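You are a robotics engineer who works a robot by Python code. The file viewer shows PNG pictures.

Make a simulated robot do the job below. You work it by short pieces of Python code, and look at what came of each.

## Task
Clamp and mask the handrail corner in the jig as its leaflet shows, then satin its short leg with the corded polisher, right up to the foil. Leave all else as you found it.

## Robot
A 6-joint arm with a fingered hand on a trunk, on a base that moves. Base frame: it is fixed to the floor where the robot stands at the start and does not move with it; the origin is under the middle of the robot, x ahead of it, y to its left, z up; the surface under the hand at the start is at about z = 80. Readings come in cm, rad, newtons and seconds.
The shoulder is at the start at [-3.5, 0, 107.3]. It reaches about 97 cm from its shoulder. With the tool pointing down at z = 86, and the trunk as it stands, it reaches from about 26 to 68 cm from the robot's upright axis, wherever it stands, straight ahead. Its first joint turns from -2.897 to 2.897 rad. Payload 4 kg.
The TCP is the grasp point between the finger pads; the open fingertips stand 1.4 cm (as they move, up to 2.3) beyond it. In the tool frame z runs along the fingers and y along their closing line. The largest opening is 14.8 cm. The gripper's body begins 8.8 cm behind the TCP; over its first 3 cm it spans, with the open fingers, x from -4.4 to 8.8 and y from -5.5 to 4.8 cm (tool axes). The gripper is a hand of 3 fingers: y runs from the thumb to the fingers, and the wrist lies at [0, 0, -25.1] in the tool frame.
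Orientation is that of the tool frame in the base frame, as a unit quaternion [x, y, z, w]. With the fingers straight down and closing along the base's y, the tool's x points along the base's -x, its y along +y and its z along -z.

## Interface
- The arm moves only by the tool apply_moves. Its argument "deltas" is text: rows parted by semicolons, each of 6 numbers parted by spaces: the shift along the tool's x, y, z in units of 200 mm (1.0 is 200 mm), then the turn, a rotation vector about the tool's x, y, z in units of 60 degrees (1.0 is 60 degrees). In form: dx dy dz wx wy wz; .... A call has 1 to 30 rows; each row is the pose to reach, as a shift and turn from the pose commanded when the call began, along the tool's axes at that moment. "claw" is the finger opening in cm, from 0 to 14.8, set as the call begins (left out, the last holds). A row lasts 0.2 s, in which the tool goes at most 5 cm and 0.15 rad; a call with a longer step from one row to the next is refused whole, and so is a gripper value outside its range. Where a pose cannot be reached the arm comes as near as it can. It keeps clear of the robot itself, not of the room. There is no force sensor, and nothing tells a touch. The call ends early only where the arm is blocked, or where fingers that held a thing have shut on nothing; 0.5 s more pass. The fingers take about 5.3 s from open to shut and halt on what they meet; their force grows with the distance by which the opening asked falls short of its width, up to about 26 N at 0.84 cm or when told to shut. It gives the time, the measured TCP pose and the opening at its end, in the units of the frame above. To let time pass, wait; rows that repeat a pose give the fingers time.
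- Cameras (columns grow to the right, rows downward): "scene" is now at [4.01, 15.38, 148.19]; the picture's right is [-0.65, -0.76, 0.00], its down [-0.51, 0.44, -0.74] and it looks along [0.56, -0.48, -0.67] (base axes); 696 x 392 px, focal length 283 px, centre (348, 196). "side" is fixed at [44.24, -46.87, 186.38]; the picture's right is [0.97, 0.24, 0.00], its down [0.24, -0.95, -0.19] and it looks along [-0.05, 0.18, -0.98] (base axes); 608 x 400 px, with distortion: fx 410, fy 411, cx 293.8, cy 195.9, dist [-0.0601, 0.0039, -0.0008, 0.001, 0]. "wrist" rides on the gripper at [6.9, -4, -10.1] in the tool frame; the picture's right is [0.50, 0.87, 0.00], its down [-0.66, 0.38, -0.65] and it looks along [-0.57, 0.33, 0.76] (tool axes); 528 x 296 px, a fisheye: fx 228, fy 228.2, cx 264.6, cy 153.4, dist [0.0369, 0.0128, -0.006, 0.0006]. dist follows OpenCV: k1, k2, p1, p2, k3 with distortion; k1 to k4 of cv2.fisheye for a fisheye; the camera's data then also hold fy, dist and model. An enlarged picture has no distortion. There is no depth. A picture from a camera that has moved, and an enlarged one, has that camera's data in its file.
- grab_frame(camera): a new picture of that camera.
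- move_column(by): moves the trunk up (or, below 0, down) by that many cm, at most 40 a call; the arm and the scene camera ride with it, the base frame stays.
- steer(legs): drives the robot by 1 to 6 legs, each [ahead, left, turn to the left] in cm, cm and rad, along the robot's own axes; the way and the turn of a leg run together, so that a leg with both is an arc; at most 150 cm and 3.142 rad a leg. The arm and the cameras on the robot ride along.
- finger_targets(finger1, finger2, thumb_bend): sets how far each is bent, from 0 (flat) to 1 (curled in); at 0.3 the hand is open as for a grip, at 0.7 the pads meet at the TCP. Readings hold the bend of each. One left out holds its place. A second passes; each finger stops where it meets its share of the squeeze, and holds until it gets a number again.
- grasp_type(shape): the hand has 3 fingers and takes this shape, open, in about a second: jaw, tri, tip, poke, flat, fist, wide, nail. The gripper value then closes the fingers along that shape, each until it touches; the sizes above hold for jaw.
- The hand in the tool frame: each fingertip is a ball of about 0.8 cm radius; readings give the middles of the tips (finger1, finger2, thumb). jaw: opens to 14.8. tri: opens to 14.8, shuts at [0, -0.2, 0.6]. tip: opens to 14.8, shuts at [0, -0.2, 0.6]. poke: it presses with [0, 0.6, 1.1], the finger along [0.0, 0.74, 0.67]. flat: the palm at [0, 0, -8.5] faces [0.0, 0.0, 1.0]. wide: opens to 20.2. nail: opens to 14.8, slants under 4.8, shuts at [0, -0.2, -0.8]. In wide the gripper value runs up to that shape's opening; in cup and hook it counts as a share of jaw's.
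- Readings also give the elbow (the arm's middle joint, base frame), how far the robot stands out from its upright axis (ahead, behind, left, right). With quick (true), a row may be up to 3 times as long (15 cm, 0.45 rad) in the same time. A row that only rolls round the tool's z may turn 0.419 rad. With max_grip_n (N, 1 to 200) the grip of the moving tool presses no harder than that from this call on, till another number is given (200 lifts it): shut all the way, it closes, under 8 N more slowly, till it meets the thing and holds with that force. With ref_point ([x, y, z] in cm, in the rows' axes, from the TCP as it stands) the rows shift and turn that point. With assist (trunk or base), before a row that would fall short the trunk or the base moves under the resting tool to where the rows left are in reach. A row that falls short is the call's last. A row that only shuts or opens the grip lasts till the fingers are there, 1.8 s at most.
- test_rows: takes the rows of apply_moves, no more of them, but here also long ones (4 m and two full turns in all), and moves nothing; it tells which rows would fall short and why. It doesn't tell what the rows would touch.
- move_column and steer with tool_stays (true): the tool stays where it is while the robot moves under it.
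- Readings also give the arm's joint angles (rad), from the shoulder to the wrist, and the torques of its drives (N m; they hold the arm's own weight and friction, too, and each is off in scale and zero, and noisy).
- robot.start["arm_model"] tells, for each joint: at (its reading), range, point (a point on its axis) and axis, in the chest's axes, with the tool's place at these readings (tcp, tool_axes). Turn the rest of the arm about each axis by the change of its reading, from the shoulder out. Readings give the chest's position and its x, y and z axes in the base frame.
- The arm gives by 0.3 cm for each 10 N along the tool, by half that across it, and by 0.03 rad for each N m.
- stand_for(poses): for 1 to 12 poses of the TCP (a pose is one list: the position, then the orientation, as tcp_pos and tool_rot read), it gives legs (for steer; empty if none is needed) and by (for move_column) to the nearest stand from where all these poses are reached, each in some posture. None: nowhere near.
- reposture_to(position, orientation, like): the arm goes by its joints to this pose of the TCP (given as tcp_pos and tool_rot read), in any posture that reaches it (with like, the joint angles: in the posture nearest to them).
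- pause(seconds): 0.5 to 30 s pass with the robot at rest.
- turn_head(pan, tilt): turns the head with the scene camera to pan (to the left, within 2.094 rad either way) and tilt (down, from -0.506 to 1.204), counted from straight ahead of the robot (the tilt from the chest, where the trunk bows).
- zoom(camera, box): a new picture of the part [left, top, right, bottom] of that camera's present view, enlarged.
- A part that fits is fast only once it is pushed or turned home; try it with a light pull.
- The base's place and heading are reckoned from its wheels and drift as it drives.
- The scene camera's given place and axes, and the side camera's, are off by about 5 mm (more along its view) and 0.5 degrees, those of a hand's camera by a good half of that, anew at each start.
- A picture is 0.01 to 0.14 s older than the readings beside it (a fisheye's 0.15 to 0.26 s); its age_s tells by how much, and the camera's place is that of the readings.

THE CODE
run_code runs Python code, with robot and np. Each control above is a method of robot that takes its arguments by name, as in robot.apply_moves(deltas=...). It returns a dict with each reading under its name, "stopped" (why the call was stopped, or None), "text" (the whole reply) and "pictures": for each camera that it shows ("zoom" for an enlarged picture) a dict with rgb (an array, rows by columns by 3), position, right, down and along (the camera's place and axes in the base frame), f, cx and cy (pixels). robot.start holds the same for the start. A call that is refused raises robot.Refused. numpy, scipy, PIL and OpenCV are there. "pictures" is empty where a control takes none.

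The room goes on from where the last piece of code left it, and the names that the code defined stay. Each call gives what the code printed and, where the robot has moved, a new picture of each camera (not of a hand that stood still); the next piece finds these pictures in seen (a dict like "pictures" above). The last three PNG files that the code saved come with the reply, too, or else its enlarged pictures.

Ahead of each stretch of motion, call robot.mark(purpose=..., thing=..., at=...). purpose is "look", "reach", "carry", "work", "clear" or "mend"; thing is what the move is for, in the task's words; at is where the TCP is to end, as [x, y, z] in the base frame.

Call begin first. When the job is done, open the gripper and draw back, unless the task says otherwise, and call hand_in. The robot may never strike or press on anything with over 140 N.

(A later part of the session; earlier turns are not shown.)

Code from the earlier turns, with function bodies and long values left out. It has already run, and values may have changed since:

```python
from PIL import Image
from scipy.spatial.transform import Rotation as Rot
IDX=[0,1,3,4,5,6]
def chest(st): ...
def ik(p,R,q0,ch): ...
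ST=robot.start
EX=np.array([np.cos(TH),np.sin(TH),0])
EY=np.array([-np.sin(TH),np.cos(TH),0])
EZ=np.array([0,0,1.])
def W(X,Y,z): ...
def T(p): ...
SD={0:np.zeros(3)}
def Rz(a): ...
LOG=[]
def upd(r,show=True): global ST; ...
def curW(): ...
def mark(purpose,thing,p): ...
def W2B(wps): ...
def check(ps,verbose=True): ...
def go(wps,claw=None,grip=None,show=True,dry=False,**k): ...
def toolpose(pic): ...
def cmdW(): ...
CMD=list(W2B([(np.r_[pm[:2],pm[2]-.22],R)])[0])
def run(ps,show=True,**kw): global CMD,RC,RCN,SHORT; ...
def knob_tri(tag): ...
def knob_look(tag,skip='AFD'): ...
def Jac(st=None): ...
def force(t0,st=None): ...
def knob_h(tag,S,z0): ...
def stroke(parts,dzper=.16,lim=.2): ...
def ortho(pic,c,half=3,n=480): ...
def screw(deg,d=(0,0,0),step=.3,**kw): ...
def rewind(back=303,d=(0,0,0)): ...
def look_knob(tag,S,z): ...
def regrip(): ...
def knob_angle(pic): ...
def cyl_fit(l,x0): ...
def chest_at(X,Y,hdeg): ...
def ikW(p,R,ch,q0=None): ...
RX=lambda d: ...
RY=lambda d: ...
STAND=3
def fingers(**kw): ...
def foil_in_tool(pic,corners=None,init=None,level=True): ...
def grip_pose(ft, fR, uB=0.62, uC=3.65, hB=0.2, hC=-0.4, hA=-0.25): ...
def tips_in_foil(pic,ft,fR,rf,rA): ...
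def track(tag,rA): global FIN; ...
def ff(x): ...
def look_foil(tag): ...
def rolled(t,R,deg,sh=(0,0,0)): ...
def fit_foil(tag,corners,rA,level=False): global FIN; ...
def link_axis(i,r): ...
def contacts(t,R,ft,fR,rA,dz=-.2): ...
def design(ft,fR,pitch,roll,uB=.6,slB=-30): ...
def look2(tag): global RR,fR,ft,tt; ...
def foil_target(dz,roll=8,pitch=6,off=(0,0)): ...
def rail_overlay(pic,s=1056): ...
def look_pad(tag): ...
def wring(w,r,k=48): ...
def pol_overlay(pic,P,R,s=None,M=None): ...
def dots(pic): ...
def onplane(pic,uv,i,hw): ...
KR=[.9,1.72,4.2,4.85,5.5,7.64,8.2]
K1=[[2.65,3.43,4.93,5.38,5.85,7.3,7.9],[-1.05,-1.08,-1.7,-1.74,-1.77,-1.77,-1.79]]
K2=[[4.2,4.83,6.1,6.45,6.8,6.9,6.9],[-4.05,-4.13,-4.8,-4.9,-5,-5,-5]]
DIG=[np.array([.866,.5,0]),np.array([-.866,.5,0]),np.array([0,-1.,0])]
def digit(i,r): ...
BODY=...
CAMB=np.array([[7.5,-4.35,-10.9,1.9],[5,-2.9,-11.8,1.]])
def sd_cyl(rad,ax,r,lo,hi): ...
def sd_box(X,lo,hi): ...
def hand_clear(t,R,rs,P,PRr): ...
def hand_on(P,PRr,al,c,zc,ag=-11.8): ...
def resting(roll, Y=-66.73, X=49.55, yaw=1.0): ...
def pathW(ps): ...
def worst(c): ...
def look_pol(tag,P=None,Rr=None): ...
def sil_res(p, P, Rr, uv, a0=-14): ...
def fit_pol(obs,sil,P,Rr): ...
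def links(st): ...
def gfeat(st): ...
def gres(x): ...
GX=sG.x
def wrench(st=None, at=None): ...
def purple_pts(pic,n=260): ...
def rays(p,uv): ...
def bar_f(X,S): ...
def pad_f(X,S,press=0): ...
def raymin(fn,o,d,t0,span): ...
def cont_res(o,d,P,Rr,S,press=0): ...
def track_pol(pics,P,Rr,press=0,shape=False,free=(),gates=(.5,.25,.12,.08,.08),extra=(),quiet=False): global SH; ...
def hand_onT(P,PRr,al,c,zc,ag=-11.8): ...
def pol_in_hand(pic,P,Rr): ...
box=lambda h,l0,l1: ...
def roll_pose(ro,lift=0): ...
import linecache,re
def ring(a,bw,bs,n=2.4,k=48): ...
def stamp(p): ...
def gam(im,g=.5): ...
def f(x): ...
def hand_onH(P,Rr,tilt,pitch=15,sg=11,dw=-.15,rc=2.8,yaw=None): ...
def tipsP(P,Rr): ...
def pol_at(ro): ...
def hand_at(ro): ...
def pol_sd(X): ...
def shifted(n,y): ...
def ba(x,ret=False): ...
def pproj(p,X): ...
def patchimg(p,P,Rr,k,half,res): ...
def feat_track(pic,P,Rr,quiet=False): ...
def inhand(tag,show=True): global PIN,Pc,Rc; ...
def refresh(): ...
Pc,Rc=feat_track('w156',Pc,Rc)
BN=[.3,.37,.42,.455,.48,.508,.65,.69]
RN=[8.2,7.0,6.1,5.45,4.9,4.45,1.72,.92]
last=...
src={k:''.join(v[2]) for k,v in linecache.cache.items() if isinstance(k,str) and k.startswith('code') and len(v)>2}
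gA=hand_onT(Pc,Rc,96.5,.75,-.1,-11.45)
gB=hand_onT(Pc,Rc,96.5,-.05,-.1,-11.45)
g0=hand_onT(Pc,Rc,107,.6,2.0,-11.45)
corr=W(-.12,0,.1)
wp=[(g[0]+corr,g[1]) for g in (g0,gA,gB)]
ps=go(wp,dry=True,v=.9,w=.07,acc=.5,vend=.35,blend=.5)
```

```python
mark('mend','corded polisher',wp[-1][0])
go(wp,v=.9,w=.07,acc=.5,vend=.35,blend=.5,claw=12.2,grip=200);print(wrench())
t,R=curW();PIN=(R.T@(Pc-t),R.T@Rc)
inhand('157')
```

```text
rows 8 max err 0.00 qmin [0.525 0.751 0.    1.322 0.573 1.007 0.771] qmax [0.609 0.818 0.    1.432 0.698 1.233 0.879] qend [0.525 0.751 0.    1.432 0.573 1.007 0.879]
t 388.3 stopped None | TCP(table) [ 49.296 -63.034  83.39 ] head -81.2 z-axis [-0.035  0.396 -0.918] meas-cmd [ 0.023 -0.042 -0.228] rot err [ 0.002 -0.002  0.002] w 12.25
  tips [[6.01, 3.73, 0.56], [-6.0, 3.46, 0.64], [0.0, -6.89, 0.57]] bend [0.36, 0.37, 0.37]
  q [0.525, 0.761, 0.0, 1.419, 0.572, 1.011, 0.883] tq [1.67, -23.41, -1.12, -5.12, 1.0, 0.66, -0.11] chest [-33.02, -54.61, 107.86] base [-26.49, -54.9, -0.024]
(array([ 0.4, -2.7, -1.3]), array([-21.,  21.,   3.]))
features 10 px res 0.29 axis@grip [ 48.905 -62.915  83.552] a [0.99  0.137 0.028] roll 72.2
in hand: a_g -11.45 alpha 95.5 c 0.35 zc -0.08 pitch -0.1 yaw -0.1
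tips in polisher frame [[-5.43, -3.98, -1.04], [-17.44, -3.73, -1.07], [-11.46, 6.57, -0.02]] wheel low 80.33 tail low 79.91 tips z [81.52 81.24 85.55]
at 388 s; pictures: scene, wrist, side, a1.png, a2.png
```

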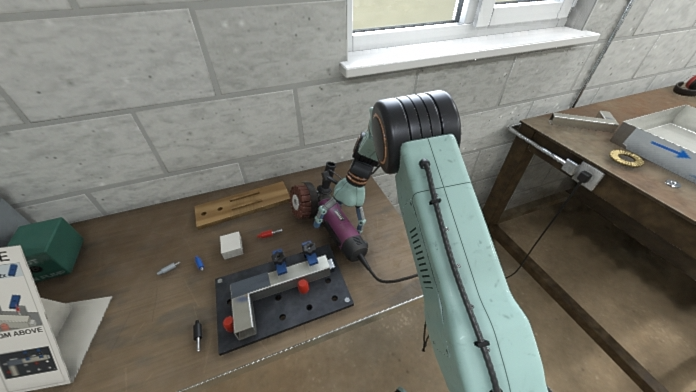

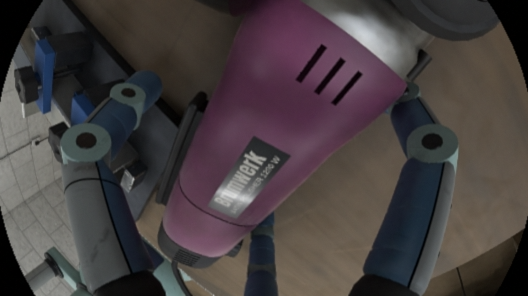

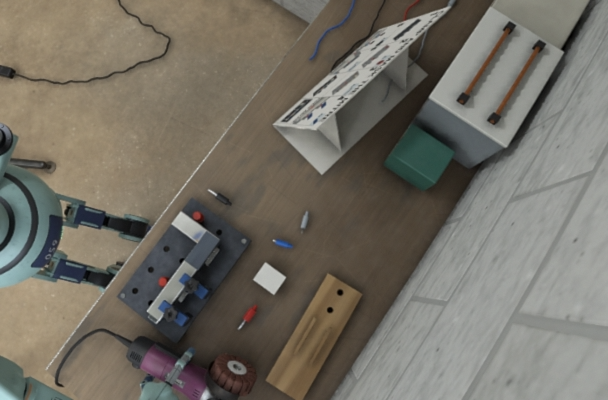

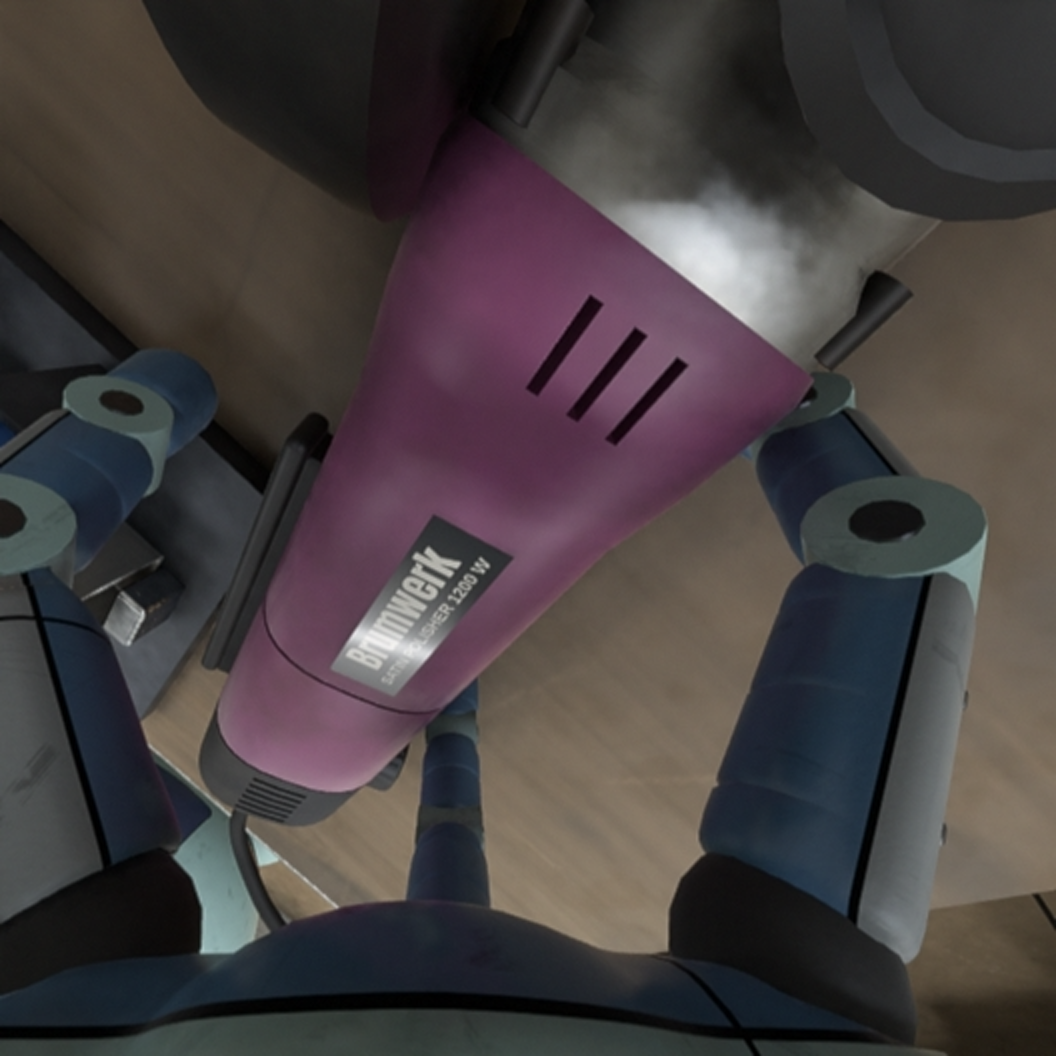

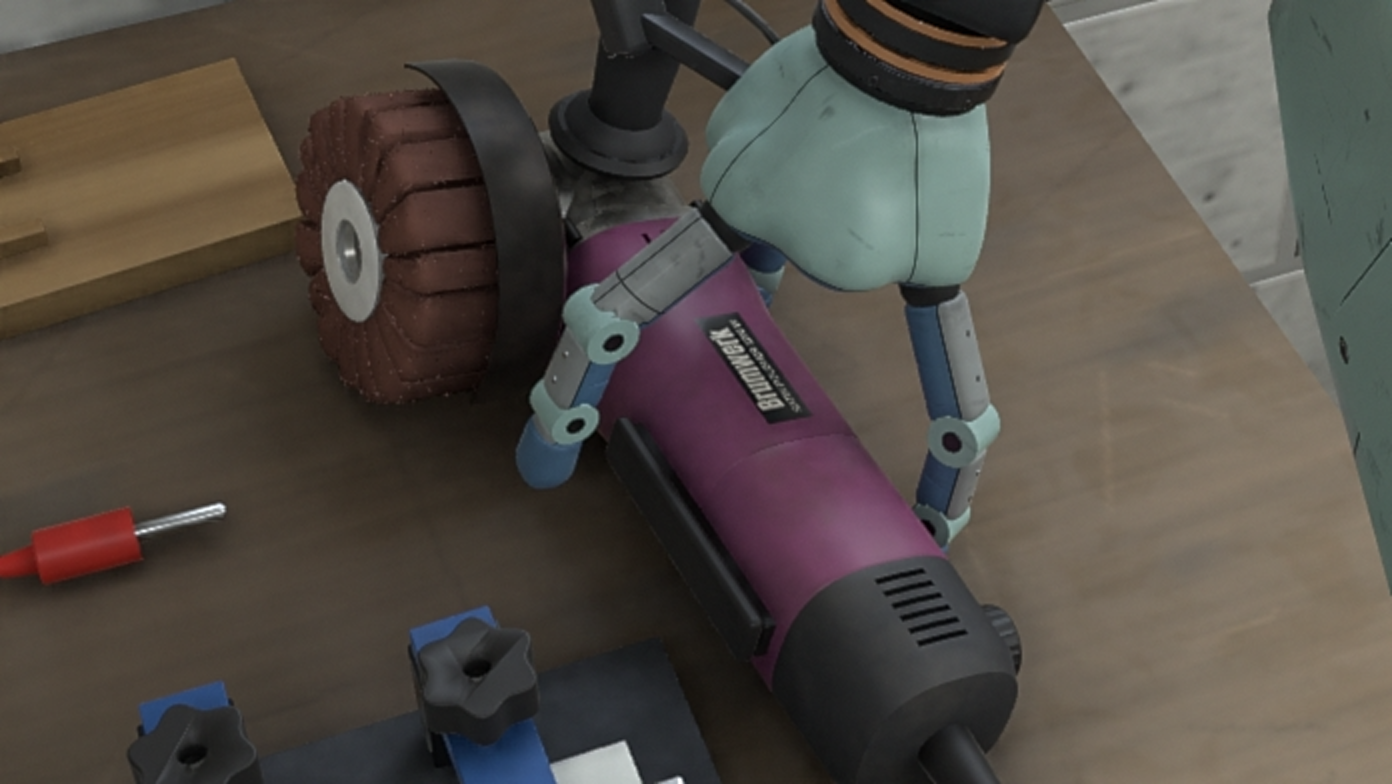

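```python
p,R=cmdW();d=R@DIG[2];ax=Pc-Rc[:,0]*11.4-d*1.0;a_=Rc[:,0]
wp=[]
for ang,dz in [(2.5,.35),(5,.7),(7,1.1),(8,1.5),(8,1.9),(8,2.2)]:
    Q=Rot.from_rotvec(a_*np.radians(ang)).as_matrix();wp.append((ax+Q@(p-ax)+EZ*dz,Q@R))
ps=W2B(wp);check(ps)
mark('carry','corded polisher',W(14.5,-40,90.5))
fingers(thumb_bend=.75);print(wrench())
if -ST['fingertips'][2][1]>4.3: ps=[tuple(CMD)]*2+ps
run(ps);print(wrench())
tp=np.array(ST['fingertips']);PIN=(PIN[0]+np.array([0,(tp[0,1]+tp[1,1])/2-3.6,0]),PIN[1])
inhand('158')
```

```text
rows 6 max err 0.00 qmin [0.542 0.763 0.    1.375 0.607 1.049 0.801] qmax [0.577 0.783 0.    1.413 0.674 1.155 0.85 ] qend [0.577 0.771 0.    1.375 0.671 1.155 0.808]
t 389.3 stopped None | TCP(table) [ 49.304 -62.688  83.44 ] head -81.1 z-axis [-0.037  0.401 -0.915] meas-cmd [ 0.028  0.304 -0.178] rot err [ 0.008 -0.003  0.   ] w 8.41
  tips [[6.1, 4.1, 0.53], [-5.85, 4.11, 0.51], [-0.05, -3.73, 0.87]] bend [0.35, 0.36, 0.58]
  q [0.525, 0.759, 0.0, 1.421, 0.578, 1.018, 0.88] tq [5.28, -19.66, -1.76, -4.73, -0.62, -0.72, -0.07] chest [-33.12, -54.51, 107.75] base [-26.48, -54.88, -0.024]
(array([-3.5,  4.1,  5.6]), array([ -7., -57., -27.]))
t 391.3 stopped None | TCP(table) [ 49.537 -63.103  85.85 ] head -80.7 z-axis [-0.051  0.509 -0.859] meas-cmd [ 0.257 -0.039 -0.074] rot err [-0.01  -0.001 -0.001] w 8.41
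  tips [[6.15, 4.69, 0.54], [-6.05, 4.55, 0.44], [0.02, -3.1, 0.98]] bend [0.33, 0.34, 0.61]
  q [0.576, 0.773, 0.0, 1.365, 0.661, 1.155, 0.817] tq [4.08, -32.57, -1.62, -9.1, 2.3, 1.99, -0.09] chest [-32.98, -54.47, 107.71] base [-26.49, -54.89, -0.024]
(array([  1. ,  -0.1, -17.4]), array([-37.,  32.,  17.]))
features 14 px res 1.03 axis@grip [ 49.264 -63.679  84.569] a [ 0.975  0.201 -0.099] roll 69.6
in hand: a_g -11.57 alpha 100.7 c -1.09 zc 0.97 pitch 8.0 yaw -0.8
tips in polisher frame [[-5.34, -3.69, 0.64], [-17.43, -3.43, -0.94], [-11.46, 4.12, 0.78]] wheel low 80.13 tail low 82.52 tips z [83.24 83.05 86.69]
at 393 s; pictures: scene, wrist, side, a1.png, a2.png
```

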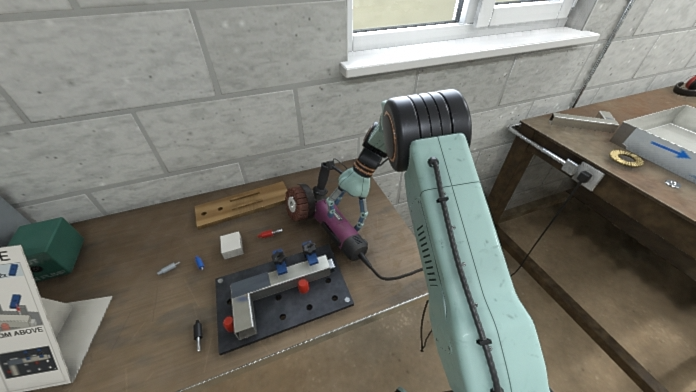

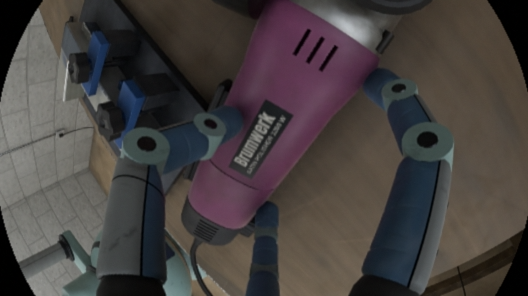

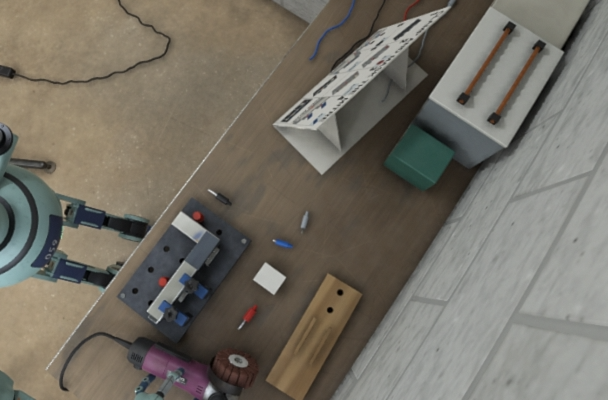

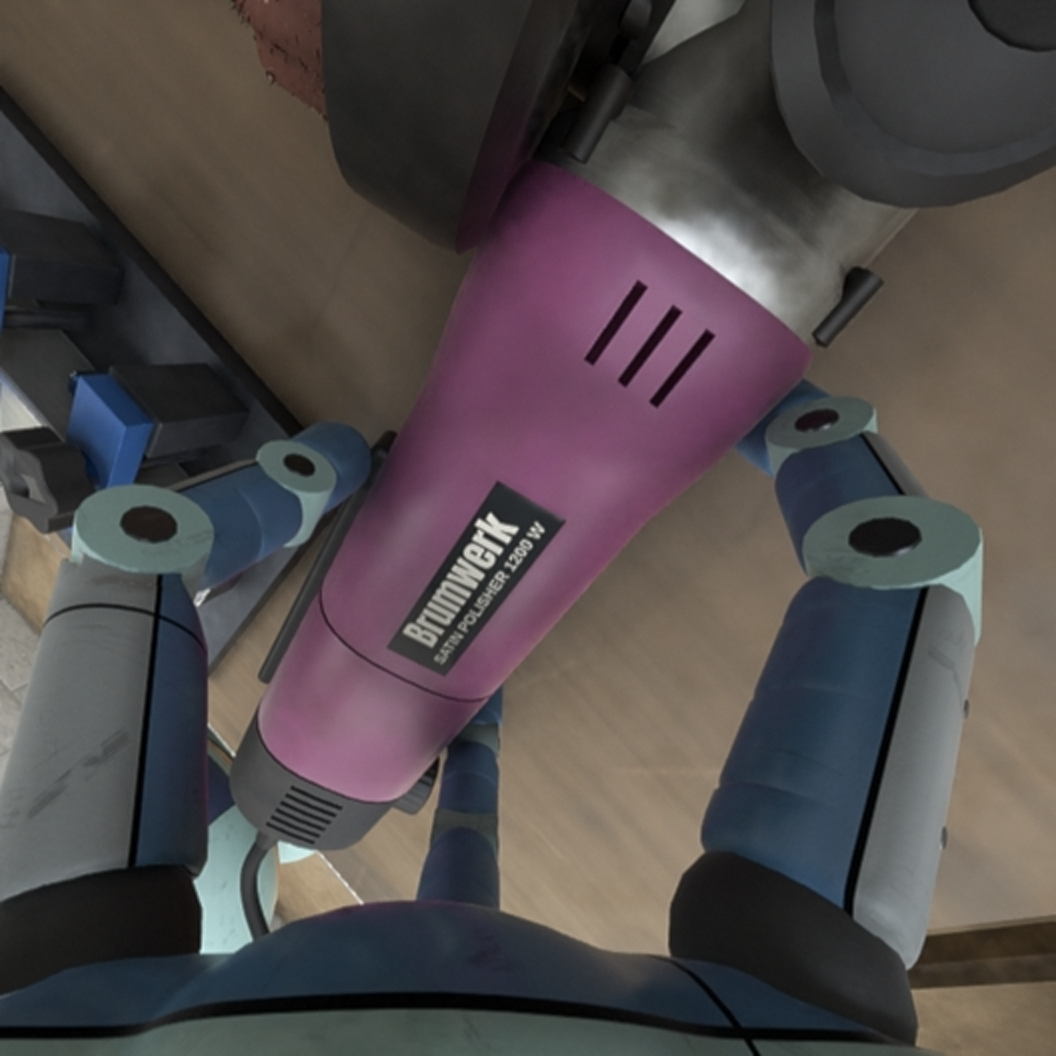

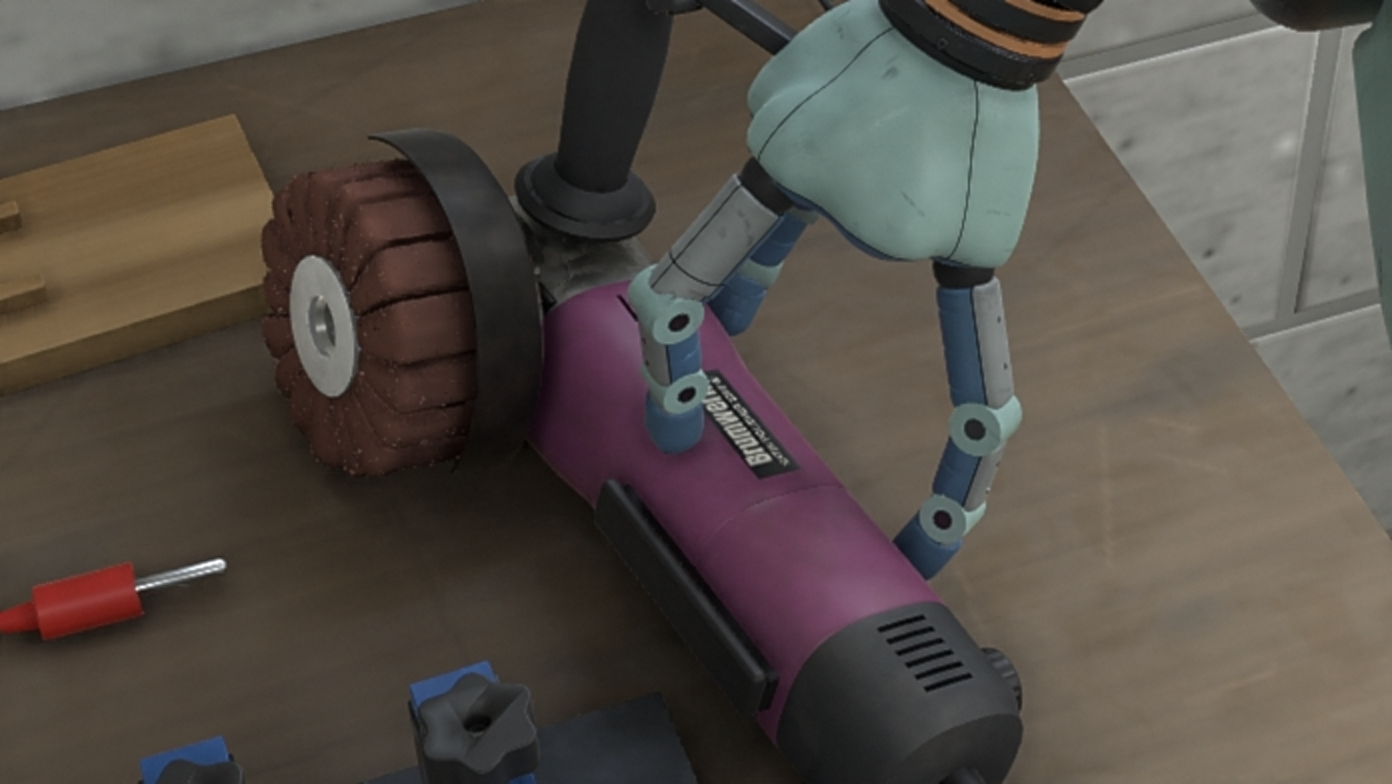

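```python
print(GX[20:26],IDX)
def resid(st): return np.array(st['joint torques'])[IDX]-((gfeat(st)@GX[:20])*(1+GX[20:26])+GX[26:])
for st in LOG[-22:]: print(st['time_s'],resid(st).round(2))
st=LOG[-1];Jm=Jac(st);Q=Rz(SD[STAND][2]);d=resid(st)/(1+GX[20:26])
A=np.array([-Jm.T@np.r_[Q.T@f,Q.T@m] for f,m in [(EZ,0*EX),(0*EX,EX/100),(0*EX,EY/100)]]).T;sg=np.array([.4,.35,.35,.15,.12,.06])
print(A.round(4));x=np.linalg.lstsq(A/sg[:,None],d/sg,rcond=None)[0];print(x,np.sqrt(np.diag(np.linalg.inv((A/sg[:,None]).T@(A/sg[:,None])))),(A@x-d).round(2))
look_pol('159');Pe,Re=resting(72.5,Y=-62.8,X=49.1,yaw=11.5);Pc,Rc=feat_track('w159',Pe,Re);Pc,Rc=feat_track('w159',Pc,Rc);PIN=pol_in_hand('w159',Pc,Rc);track_pol(['c159'],Pe,Re);
```

```text
[ 0.001  0.005 -0.003  0.    -0.001  0.   ] [0, 1, 3, 4, 5, 6]
351.1 [-0.34  1.75  0.33  0.3  -0.69  0.12]
352.6 [-0.05 -0.11  0.05 -0.09  0.08  0.  ]
357.6 [-0.12  0.08 -0.13 -0.   -0.01  0.01]
358.5 [ 0.23  0.2   0.41  0.07 -0.14  0.04]
360.0 [-2.72  0.51  1.19  0.62  0.53  0.08]
362.5 [-5.19  3.42  1.93  1.58  0.32 -0.09]
364.5 [ 3.65  6.19  2.42 -1.67 -0.62  0.13]
366.2 [0.19 0.13 0.06 0.1  0.1  0.03]
369.6 [ 0.07 -0.39  0.09  0.21  0.   -0.04]
370.6 [ 0.03 -0.15 -0.36  0.06  0.04  0.01]
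372.0 [-0.1  -0.46  0.15  0.18 -0.04 -0.03]
373.3 [ 4.01 -2.81 -1.68 -0.65 -1.39 -0.04]
375.3 [ 2.32 -2.54 -2.7  -0.67 -0.9   0.03]
376.9 [-0.36 -0.26  0.13 -0.09  0.18 -0.05]
380.6 [ 0.3  -0.44  0.09  0.24  0.04 -0.04]
382.1 [-1.37 -0.47  0.5   0.46  0.33 -0.08]
383.4 [-1.14  0.12 -0.04  0.49  0.44 -0.13]
384.2 [ 0.21  1.    0.59  0.07 -0.02 -0.14]
386.2 [-3.97 -3.61 -0.09  1.61  1.68 -0.2 ]
388.3 [-1.59 -0.81 -0.16  0.7   0.41 -0.06]
389.3 [ 2.01  2.91  0.22 -0.93 -0.98 -0.02]
391.3 [ 0.67 -9.8  -4.05  1.89  1.58 -0.04]
[[-0.034  0.002  0.001]
 [ 0.563 -0.002 -0.01 ]
 [ 0.244 -0.002 -0.01 ]
 [-0.089 -0.007  0.002]
 [-0.083 -0.006 -0.007]
 [-0.     0.001 -0.005]]
[-17.291 -38.839   5.801] [ 0.554 16.051  9.448] [-0.14  0.05 -0.12 -0.05  0.03 -0.01]
features 14 px res 0.11 axis@grip [ 49.012 -62.278  83.676] a [0.977 0.213 0.027] roll 73.2
features 14 px res 0.10 axis@grip [ 49.011 -62.271  83.678] a [0.977 0.213 0.027] roll 73.0
in hand: a_g -11.48 alpha 103.9 c -0.82 zc 3.33 pitch 2.3 yaw 2.8
res 0.015 {'c159': [65, 37, 36]} axis@grip [ 48.53  -62.106  83.98 ] a [0.979 0.203 0.005] roll 76.1
at 393 s; pictures: a1.png, a2.png
```

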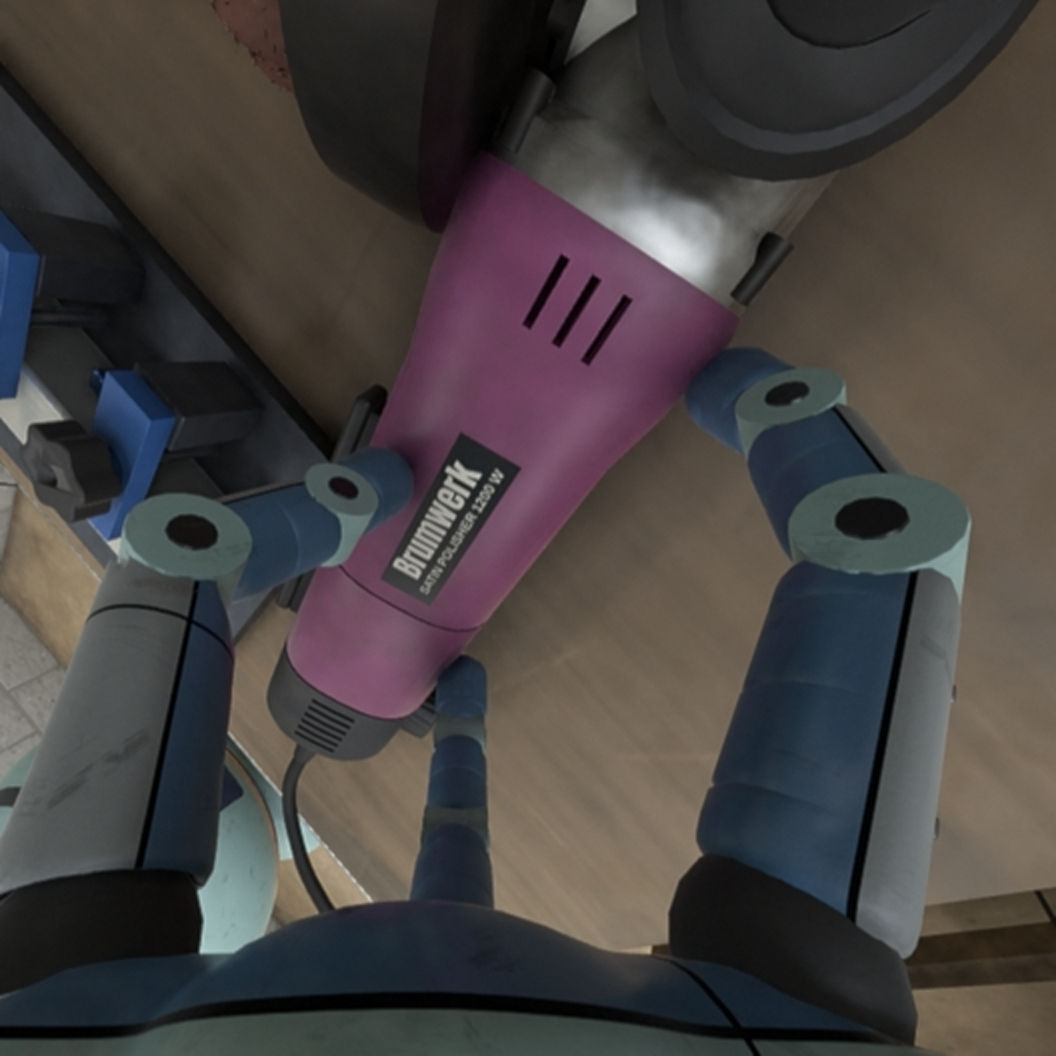

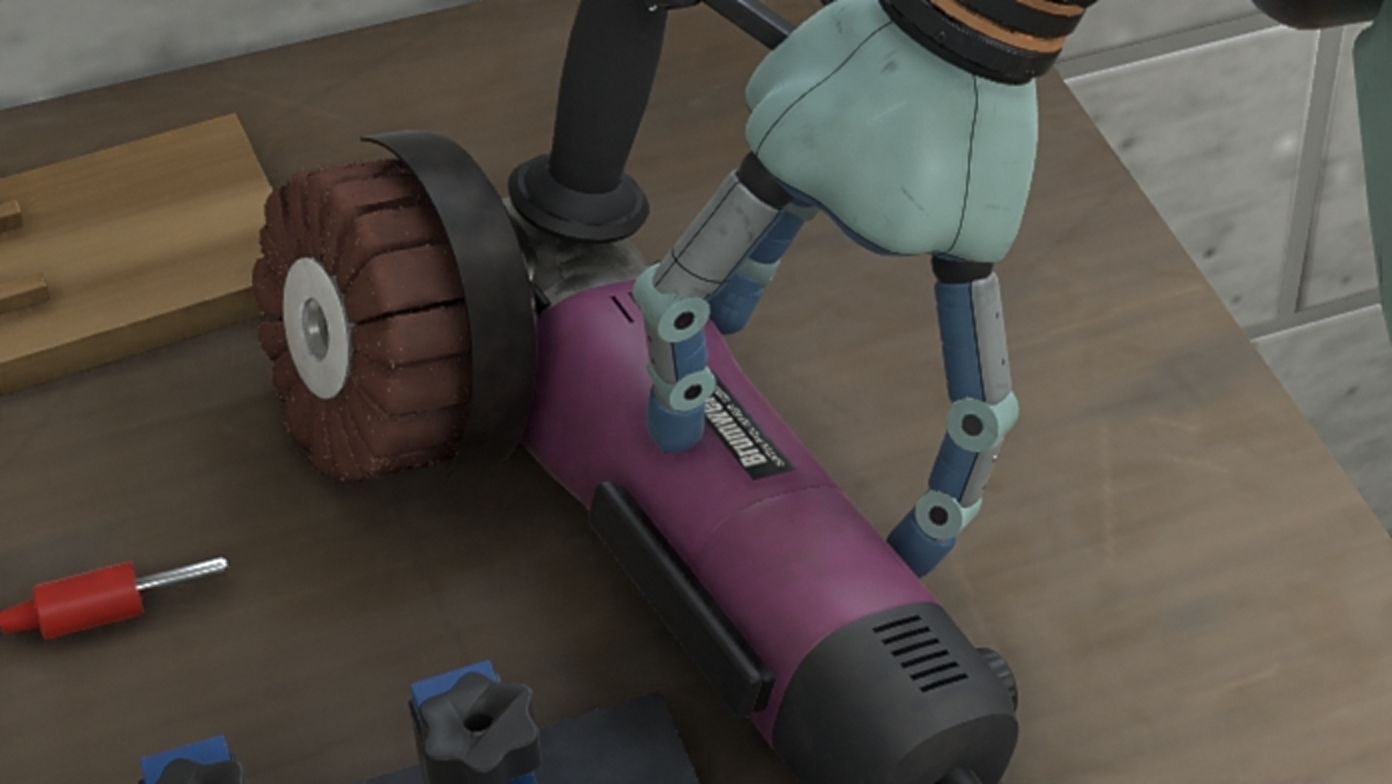

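```python
upd(robot.pause(seconds=0.5));print(wrench(),resid(ST).round(2))
print(((np.array(ST['fingertips'])-PIN[0])@PIN[1]).round(2).tolist())
def toolwrench(st):
    d=resid(st);w=np.linalg.solve(-Jac(st).T,d);R=Rot.from_quat(st['tool_rot']).as_matrix();return (R.T@w[:3]).round(1),(R.T@w[3:]*100).round(0)
for st in LOG:
    if 'fingertips' not in st: continue
    tp=np.array(st['fingertips']);b=np.array(st['bend']);r=np.array([tp[i]@DIG[i] for i in range(3)]);lat=np.array([np.cross(DIG[i],tp[i])[2] for i in range(3)])
    if abs(lat).max()>.25 or 46<st['time_s']<80:
        print(st['time_s'],'b',b,'r',r.round(2),'lat',lat.round(2),'z',tp[:,2],*toolwrench(st))
```

```text
t 393.9 stopped None | TCP(table) [ 49.649 -63.06   86.75 ] head -80.0 z-axis [-0.049  0.519 -0.853] meas-cmd [0.368 0.005 0.826] rot err [ 0.002  0.003 -0.012] w 6.57
  tips [[6.01, 3.67, 0.57], [-6.02, 4.0, 0.6], [0.07, -1.71, 0.85]] bend [0.36, 0.35, 0.67]
  q [0.579, 0.763, 0.0, 1.36, 0.667, 1.173, 0.808] tq [5.51, -17.06, -1.65, -3.3, -0.97, -1.03, 0.19] chest [-33.18, -54.47, 107.81] base [-26.49, -54.89, -0.024]
(array([-2.,  4., 10.]), array([  1., -41.,   4.])) [ 2.1   5.65  1.81 -1.4  -1.44  0.24]
[[-5.64, -3.78, 2.15], [-17.66, -3.4, 1.71], [-11.3, 1.84, 3.02]]
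46.9 b [0.5  0.51 0.51] r [4.39 4.45 4.47] lat [ 0.06 -0.05  0.  ] z [0.64 0.58 0.61] [0.1 2.  1.3] [43. -4.  2.]
48.4 b [0.5  0.51 0.51] r [4.39 4.45 4.47] lat [ 0.06 -0.05  0.  ] z [0.64 0.58 0.61] [-0.  -3.1 -0.1] [-101.   -5.    6.]
50.3 b [0.57 0.54 0.55] r [3.24 3.69 3.48] lat [ 0.31 -0.04 -0.07] z [0.69 0.56 0.67] [ 0.6  1.3 -0.1] [-15.  16.   6.]
52.2 b [0.62 0.58 0.59] r [2.33 3.06 2.89] lat [-0.02  0.13  0.03] z [0.6  0.61 0.62] [-0.7 -2.1 -0.2] [-74.  21.  -1.]
54.2 b [0.51 0.5  0.5 ] r [4.36 4.34 4.41] lat [ 0.08  0.   -0.02] z [0.61 0.52 0.63] [ 0.1 -1.2  0.3] [-43.   1.  -2.]
55.4 b [0.51 0.5  0.5 ] r [4.41 4.34 4.41] lat [-0.04  0.   -0.02] z [0.61 0.52 0.63] [-0.3  3.   0.9] [71. 14. -1.]
59.3 b [0.68 0.71 0.53] r [1.61 0.74 3.91] lat [ 0.26 -0.8   0.  ] z [0.11 0.16 0.63] [0.7 4.4 6.1] [104. -21.   5.]
61.7 b [0.68 0.72 0.52] r [1.59 0.65 4.07] lat [ 0.11 -0.68  0.  ] z [0.05 0.22 0.61] [0.3 1.3 6.1] [ 27. -16.   5.]
68.3 b [0.68 0.72 0.52] r [1.59 0.65 4.  ] lat [ 0.11 -0.68  0.04] z [0.05 0.22 0.52] [-2.5  1.5  6. ] [29. 93.  7.]
69.6 b [0.68 0.72 0.52] r [1.59 0.65 4.  ] lat [ 0.11 -0.68  0.04] z [0.05 0.22 0.52] [-0.1 -0.8  6.4] [-31.  17.   2.]
70.8 b [0.68 0.72 0.52] r [1.59 0.65 4.  ] lat [ 0.11 -0.68  0.04] z [0.05 0.22 0.52] [0.4 1.8 4.9] [ 48. -18.  -0.]
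71.6 b [0.68 0.72 0.52] r [1.59 0.65 4.  ] lat [ 0.11 -0.68  0.04] z [0.05 0.22 0.52] [ 0.1 -0.2  5.3] [-21.  26.   4.]
72.3 b [0.68 0.72 0.52] r [1.47 0.65 4.02] lat [ 0.04 -0.68 -0.03] z [0.1  0.22 0.47] [ 0.2  1.1 -3.4] [16.  0.  1.]
73.8 b [0.51 0.52 0.5 ] r [4.37 4.11 4.52] lat [-0.07 -0.22 -0.01] z [0.57 0.54 0.57] [ 3.2  0.5 -0.8] [-37.  43. -10.]
76.6 b [0.51 0.5  0.5 ] r [4.37 4.38 4.43] lat [-0.07 -0.02  0.06] z [0.57 0.6  0.62] [ 0.  -1.1 -0.4] [-45.  15.   5.]
89.5 b [0.66 0.67 0.6 ] r [1.7  1.4  2.57] lat [ 0.2  -0.25  0.03] z [0.46 0.53 0.61] [ 4.1  1.4 -1. ] [   6. -121.    6.]
130.5 b [0.63 0.64 0.63] r [2.13 2.   1.93] lat [-0.05 -0.27  0.01] z [0.46 0.51 0.51] [ 7.9 -2.3 -7.9] [-51.  12.  -4.]
178.6 b [0.63 0.65 0.63] r [2.21 1.93 1.82] lat [-0.41 -0.52  0.  ] z [0.49 0.49 0.36] [-5.4  1.5  1.9] [ 41.  -9. -31.]
179.7 b [0.63 0.65 0.63] r [2.21 1.93 1.82] lat [-0.41 -0.52  0.  ] z [0.49 0.49 0.36] [-4.5  1.2  2.3] [ 43.  18. -58.]
185.7 b [0.63 0.66 0.63] r [2.13 1.64 1.98] lat [-0.72 -0.67 -0.03] z [0.47 0.38 0.46] [-8.2 -3.  -0.3] [ 20. -43. -59.]
186.8 b [0.63 0.65 0.63] r [2.13 1.89 1.98] lat [-0.54 -0.59 -0.03] z [0.53 0.39 0.46] [-12.   -5.1  -2.9] [ 12.  91. -90.]
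187.9 b [0.63 0.65 0.63] r [2.13 1.9  1.98] lat [-0.54 -0.68 -0.03] z [0.53 0.55 0.46] [-6.  -2.6  1.8] [  19.  -23. -101.]
189.0 b [0.63 0.65 0.63] r [2.09 1.83 1.98] lat [-0.6  -0.78 -0.03] z [0.52 0.38 0.46] [-8.9 -6.4 -0.4] [ -14.   27. -109.]
190.1 b [0.68 0.63 0.63] r [1.46 2.07 1.92] lat [-0.75 -1.09  0.01] z [0.45 0.43 0.49] [ 5.9 -4.   3.4] [ 19.  22. -55.]
191.2 b [0.69 0.65 0.64] r [1.29 1.93 1.62] lat [-0.9  -1.58  0.03] z [0.28 0.37 0.36] [ 4.8 -7.1  7.2] [-51.  12. -46.]
258.9 b [0.64 0.64 0.63] r [2.08 1.98 1.87] lat [-0.25 -0.08 -0.04] z [0.51 0.54 0.51] [-7.  -6.9  3.3] [-34.  26. -25.]
259.7 b [0.64 0.65 0.63] r [2.08 1.93 1.87] lat [-0.36 -0.31 -0.04] z [0.48 0.5  0.51] [-7.3 -3.   3.5] [ 23. -38. -46.]
266.4 b [0.62 0.66 0.62] r [2.28 1.57 1.97] lat [-0.68 -0.7   0.  ] z [0.66 0.5  0.55] [-9.1 -0.1  1.5] [  4. -15. -79.]
267.3 b [0.62 0.66 0.62] r [2.28 1.57 1.97] lat [-0.68 -0.7   0.  ] z [0.66 0.5  0.55] [-8.4 -3.3  3.5] [ -45.   43. -100.]
268.2 b [0.62 0.66 0.62] r [2.31 1.54 1.97] lat [-0.9  -0.85  0.  ] z [0.56 0.52 0.55] [-10.   -3.8   2.4] [ -24.   21. -114.]
323.6 b [0.65 0.66 0.45] r [1.58 1.48 5.58] lat [-0.28  0.18 -0.04] z [0.67 0.62 0.66] [ 0.6 -3.1 -7.8] [-76.  -2.  -2.]
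341.3 b [0.45 0.57 0.5 ] r [5.39 3.42 4.51] lat [ 0.12  0.75 -0.12] z [0.6  0.25 0.59] [-4.4 -2.4  0. ] [ 76.  75. -13.]
342.3 b [0.43 0.57 0.52] r [5.73 3.28 4.01] lat [0.02 0.47 0.02] z [0.57 0.74 0.58] [-5.7 -4.5 -2.7] [ 12. -61.  22.]
349.1 b [0.46 0.58 0.5 ] r [5.28 3.09 4.19] lat [-0.09  0.28 -0.07] z [0.66 0.37 0.5 ] [-0.8  1.3  6.2] [ 8. 41. -9.]
360.0 b [0.66 0.65 0.46] r [1.99 2.06 5.28] lat [ 1.24 -1.25  0.  ] z [-0.13 -0.07  0.62] [ 2.3  4.  -4. ] [ 19. -63.  -8.]
362.5 b [0.6  0.59 0.47] r [2.85 2.95 4.74] lat [ 0.92 -0.73  0.01] z [0.25 0.42 0.52] [-0.4  7.9 -6.5] [-12.  -1.   9.]
364.5 b [0.65 0.65 0.46] r [2.04 2.   5.1 ] lat [ 0.74 -0.81 -0.01] z [0.26 0.17 0.59] [-1.2 -8.1 -9.3] [ 21.  50. -13.]
373.3 b [0.58 0.33 0.67] r [2.85 7.6  0.95] lat [ 0.51 -0.04 -0.03] z [1.09 0.63 0.35] [4.1 2.7 4.1] [208. -35.   3.]
375.3 b [0.59 0.33 0.64] r [2.56 7.6  1.32] lat [ 0.25 -0.04  0.  ] z [1.1  0.63 0.16] [ 0.6 -8.6  2.3] [-109.   43.   -3.]
386.2 b [0.34 0.35 0.4 ] r [7.54 7.12 4.38] lat [ 0.76 -0.39  0.04] z [0.51 0.65 0.9 ] [ 3.1 10.6  0.8] [ 21. -85.  21.]
389.3 b [0.35 0.36 0.58] r [7.33 7.12 3.73] lat [ 0.5  -0.63 -0.05] z [0.53 0.51 0.87] [-2.7 -6.4 -3.3] [-16.  61.   2.]
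391.3 b [0.33 0.34 0.61] r [7.67 7.51 3.1 ] lat [ 0.99 -0.92  0.02] z [0.54 0.44 0.98] [ 0.5  9.1 14.9] [-32. -41.   4.]
393.9 b [0.36 0.35 0.67] r [7.04 7.21 1.71] lat [ 0.17 -0.45  0.07] z [0.57 0.6  0.85] [-1.  -8.9 -6.3] [ -6.  33. -24.]
at 394 s; pictures: scene, wrist, side
```

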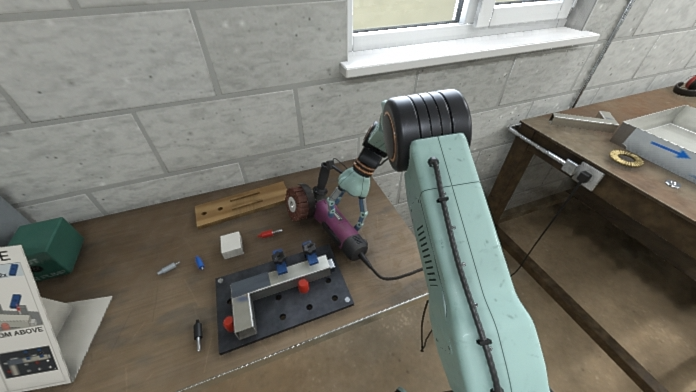

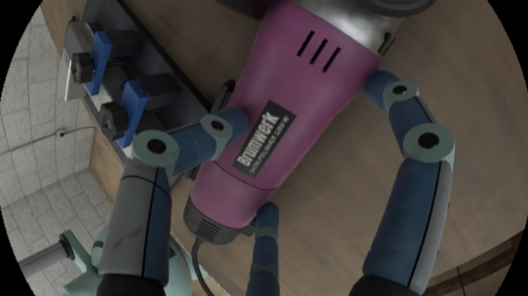

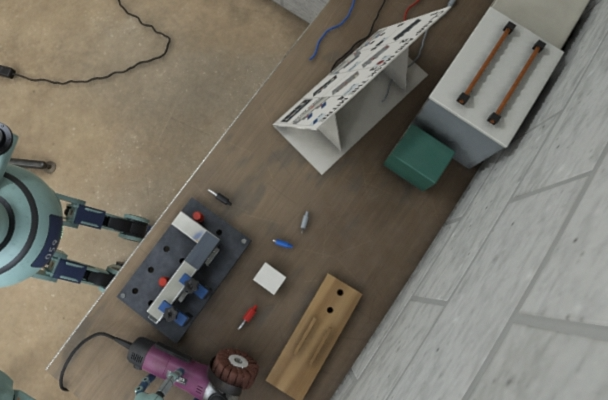

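```python
def hand_onC(P,Rr,al,psi,c,D,at,rc=3.8):
    # cradle: the middle of thumb and finger2 tips (at radius rc) lies D under the axis, c toward the paddle, at a=at
    al,psi=np.radians([al,psi]);a,w,s=Rr.T;up=np.cos(al)*w+np.sin(al)*s;l=np.sin(al)*w-np.cos(al)*s
    u=np.cos(psi)*up+np.sin(psi)*a;f=np.cos(psi)*a-np.sin(psi)*up
    y=-(.5*f-.866*l);y/=np.linalg.norm(y);z=-u;R=np.c_[np.cross(y,z),y,z];assert (R@DIG[0])@f<-.99
    m=P+a*at+w*.13+l*c-up*D;return m-R@((DIG[1]+DIG[2])/2*rc+[0,0,.57]),R
def dig2(i,r,lat=0,n=10):
    if r<=8.2: Pt=np.array([(r,.57),(np.interp(r,KR,K1[0]),np.interp(r,KR,K1[1])),(np.interp(r,KR,K2[0]),np.interp(r,KR,K2[1])),(3.3,-8.6)])
    else:
        Pt=np.array([(8.2,.57),(7.9,-1.79),(6.9,-5),(3.3,-8.6)]);th=np.radians(16)*(r-8.2)/2.7;pv=np.array([3,-9.7]);Pt=(Pt-pv)@np.array([[np.cos(th),-np.sin(th)],[np.sin(th),np.cos(th)]])+pv
    rad=[.78,.85,1.0,1.2];out=[];e=np.cross([0,0,1],DIG[i])
    for j in range(3):
        for f in np.linspace(0,1,n+1)[:-1]:
            q=Pt[j]*(1-f)+Pt[j+1]*f;out.append(np.r_[DIG[i]*q[0]+[0,0,q[1]]+e*lat*(q[1]+9)/9.57,rad[j]*(1-f)+rad[j+1]*f])
    return np.array(out)
def clear2(t,R,rs,P,Rr,lats=(0,0,0),lim=1.6):
    out={}
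    for n,S in [('f1',dig2(0,rs[0],lats[0])),('f2',dig2(1,rs[1],lats[1])),('th',dig2(2,rs[2])),('body',BODY),('cam',CAMB)]:
        Xw=t+S[:,:3]@R.T;d={k:(v-S[:,3]).min() for k,v in pol_sd((Xw-P)@Rr).items()};d['table']=(Xw[:,2]-S[:,3]).min()-80
        out[n]={k:round(float(v),2) for k,v in d.items() if v<lim}
    return out
print(dig2(0,10.9)[0],BODY)
from PIL import ImageDraw
def section(t,R,rs,P,Rr,lats=(0,0,0),press=.4,k=26):
    im=Image.new('RGB',(1500,620),'white');d=ImageDraw.Draw(im)
    A=lambda w,s:(300-w*k,440-s*k);B=lambda a,s:(1330+a*k,440-s*k)
    def circ(c,r,col): d.ellipse([c[0]-r*k,c[1]-r*k,c[0]+r*k,c[1]+r*k],outline=col)
    circ(A(.13,0),3.08,'purple');d.polygon([A(3,-.88),A(4.03-press,-.88),A(4.03-press,.92),A(3,.92)],outline='black');d.polygon([A(-2.1,3),A(1.2,3),A(1.2,14),A(-2.1,14)],outline='gray')
    d.polygon([B(-25,-3.1),B(3,-3.1),B(3,3.1),B(-25,3.1)],outline='purple');d.polygon([B(-20,-.9),B(-10.55,-.9),B(-10.55,.9),B(-20,.9)],outline='black');d.polygon([B(-2.1,3),B(1.3,3),B(1.3,14),B(-2.1,14)],outline='gray');circ(B(0,0),6,'gray')
    n=Rr.T@EZ;h=(P+Rr[:,0]*-12.5)[2]-80;d.line([A(w,(-h-n[1]*w)/n[2]) for w in (-9,9)],fill='brown')
    for S,col in [(dig2(0,rs[0],lats[0]),'green'),(dig2(1,rs[1],lats[1]),'blue'),(dig2(2,rs[2]),'red'),(BODY,'gray'),(CAMB,'orange')]:
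        for x,r in zip((t+S[:,:3]@R.T-P)@Rr,S[:,3]): circ(A(x[1],x[2]),r,col);circ(B(x[0],x[2]),r,col)
    return np.array(im)
ims=[]
for al,D in [(84,1.9),(76,2.4)]:
    g=hand_onC(Pc,Rc,al,20,0.05,D,-12.9);print(clear2(*g,[10.3,3.6,3.8],Pc,Rc,(0,.9,0)));ims.append(section(*g,[10.3,3.6,3.8],Pc,Rc,(0,.9,0)))
    q0=np.array(ST['joint angles']);q0[6]=-2.4;print(ik(*W2B([g])[0],q0,chest(ST)))
Image.fromarray(np.vstack(ims)).save('a1.png')
print([j['range'] for j in robot.start['arm_model']['joints']] if 'joints' in robot.start['arm_model'] else robot.start['arm_model'])
```

```text
[ 9.378  5.415 -1.261  0.78 ] [[  2.2     0.    -11.2     2.7  ]
 [  1.1     1.905 -11.2     2.7  ]
 [ -1.1     1.905 -11.2     2.7  ]
 [ -2.2     0.    -11.2     2.7  ]
 [ -1.1    -1.905 -11.2     2.7  ]
 [  1.1    -1.905 -11.2     2.7  ]
 [  0.      0.    -15.      3.8  ]
 [  0.      0.    -20.      4.   ]
 [  0.      0.    -25.      5.   ]]
{'f1': {'barrel': -0.42}, 'f2': {'barrel': -0.52, 'paddle': -1.14, 'table': 1.35}, 'th': {'barrel': -0.35, 'table': 0.43}, 'body': {}, 'cam': {}}
(array([ 0.392,  0.854,  0.   ,  1.204,  0.158,  1.296, -2.474]), np.float64(7.040369477607407e-11))
{'f1': {'barrel': -0.94}, 'f2': {'barrel': -0.34, 'paddle': -0.9, 'table': 0.44}, 'th': {'barrel': -0.14, 'table': 0.34}, 'body': {}, 'cam': {}}
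(array([ 0.343,  0.833,  0.   ,  1.247,  0.037,  1.229, -2.343]), np.float64(2.4042154823746213e-14))
{'at': [1.34547, 0.18413, 0.0, 1.89351, 0.19024, 1.03393, -3.00999], 'range': [[-2.86234, 2.86234], [-1.46608, 2.05949], [0.0, 0.0], [0.03491, 2.56563], [-2.86234, 2.86234], [-2.00713, 2.00713], [-3.00197, 3.00197]], 'point': [[3.0, 0.0, -16.75], [3.0, 0.0, 0.0], [3.46, -2.01, 11.04], [5.37, -10.33, 36.11], [7.94, -21.55, 34.07], [12.53, -41.58, 22.66], [13.69, -41.58, 15.75]], 'axis': [[0.0, 0.0, -1.0], [0.9747, 0.2233, 0.0], [0.0, 0.0, 0.0], [0.9747, 0.2233, 0.0], [0.1953, -0.8522, -0.4855], [0.9777, 0.1298, 0.1654], [0.1668, -0.0003, -0.986]], 'slides': [False, False, False, False, False, False, False], 'tcp': [16.71, -41.59, -2.06], 'tool_axes': [[-0.986, 0.0015, -0.1668], [0.0015, 1.0, -0.0001], [0.1668, -0.0003, -0.986]]}
at 394 s; pictures: a1.png
```

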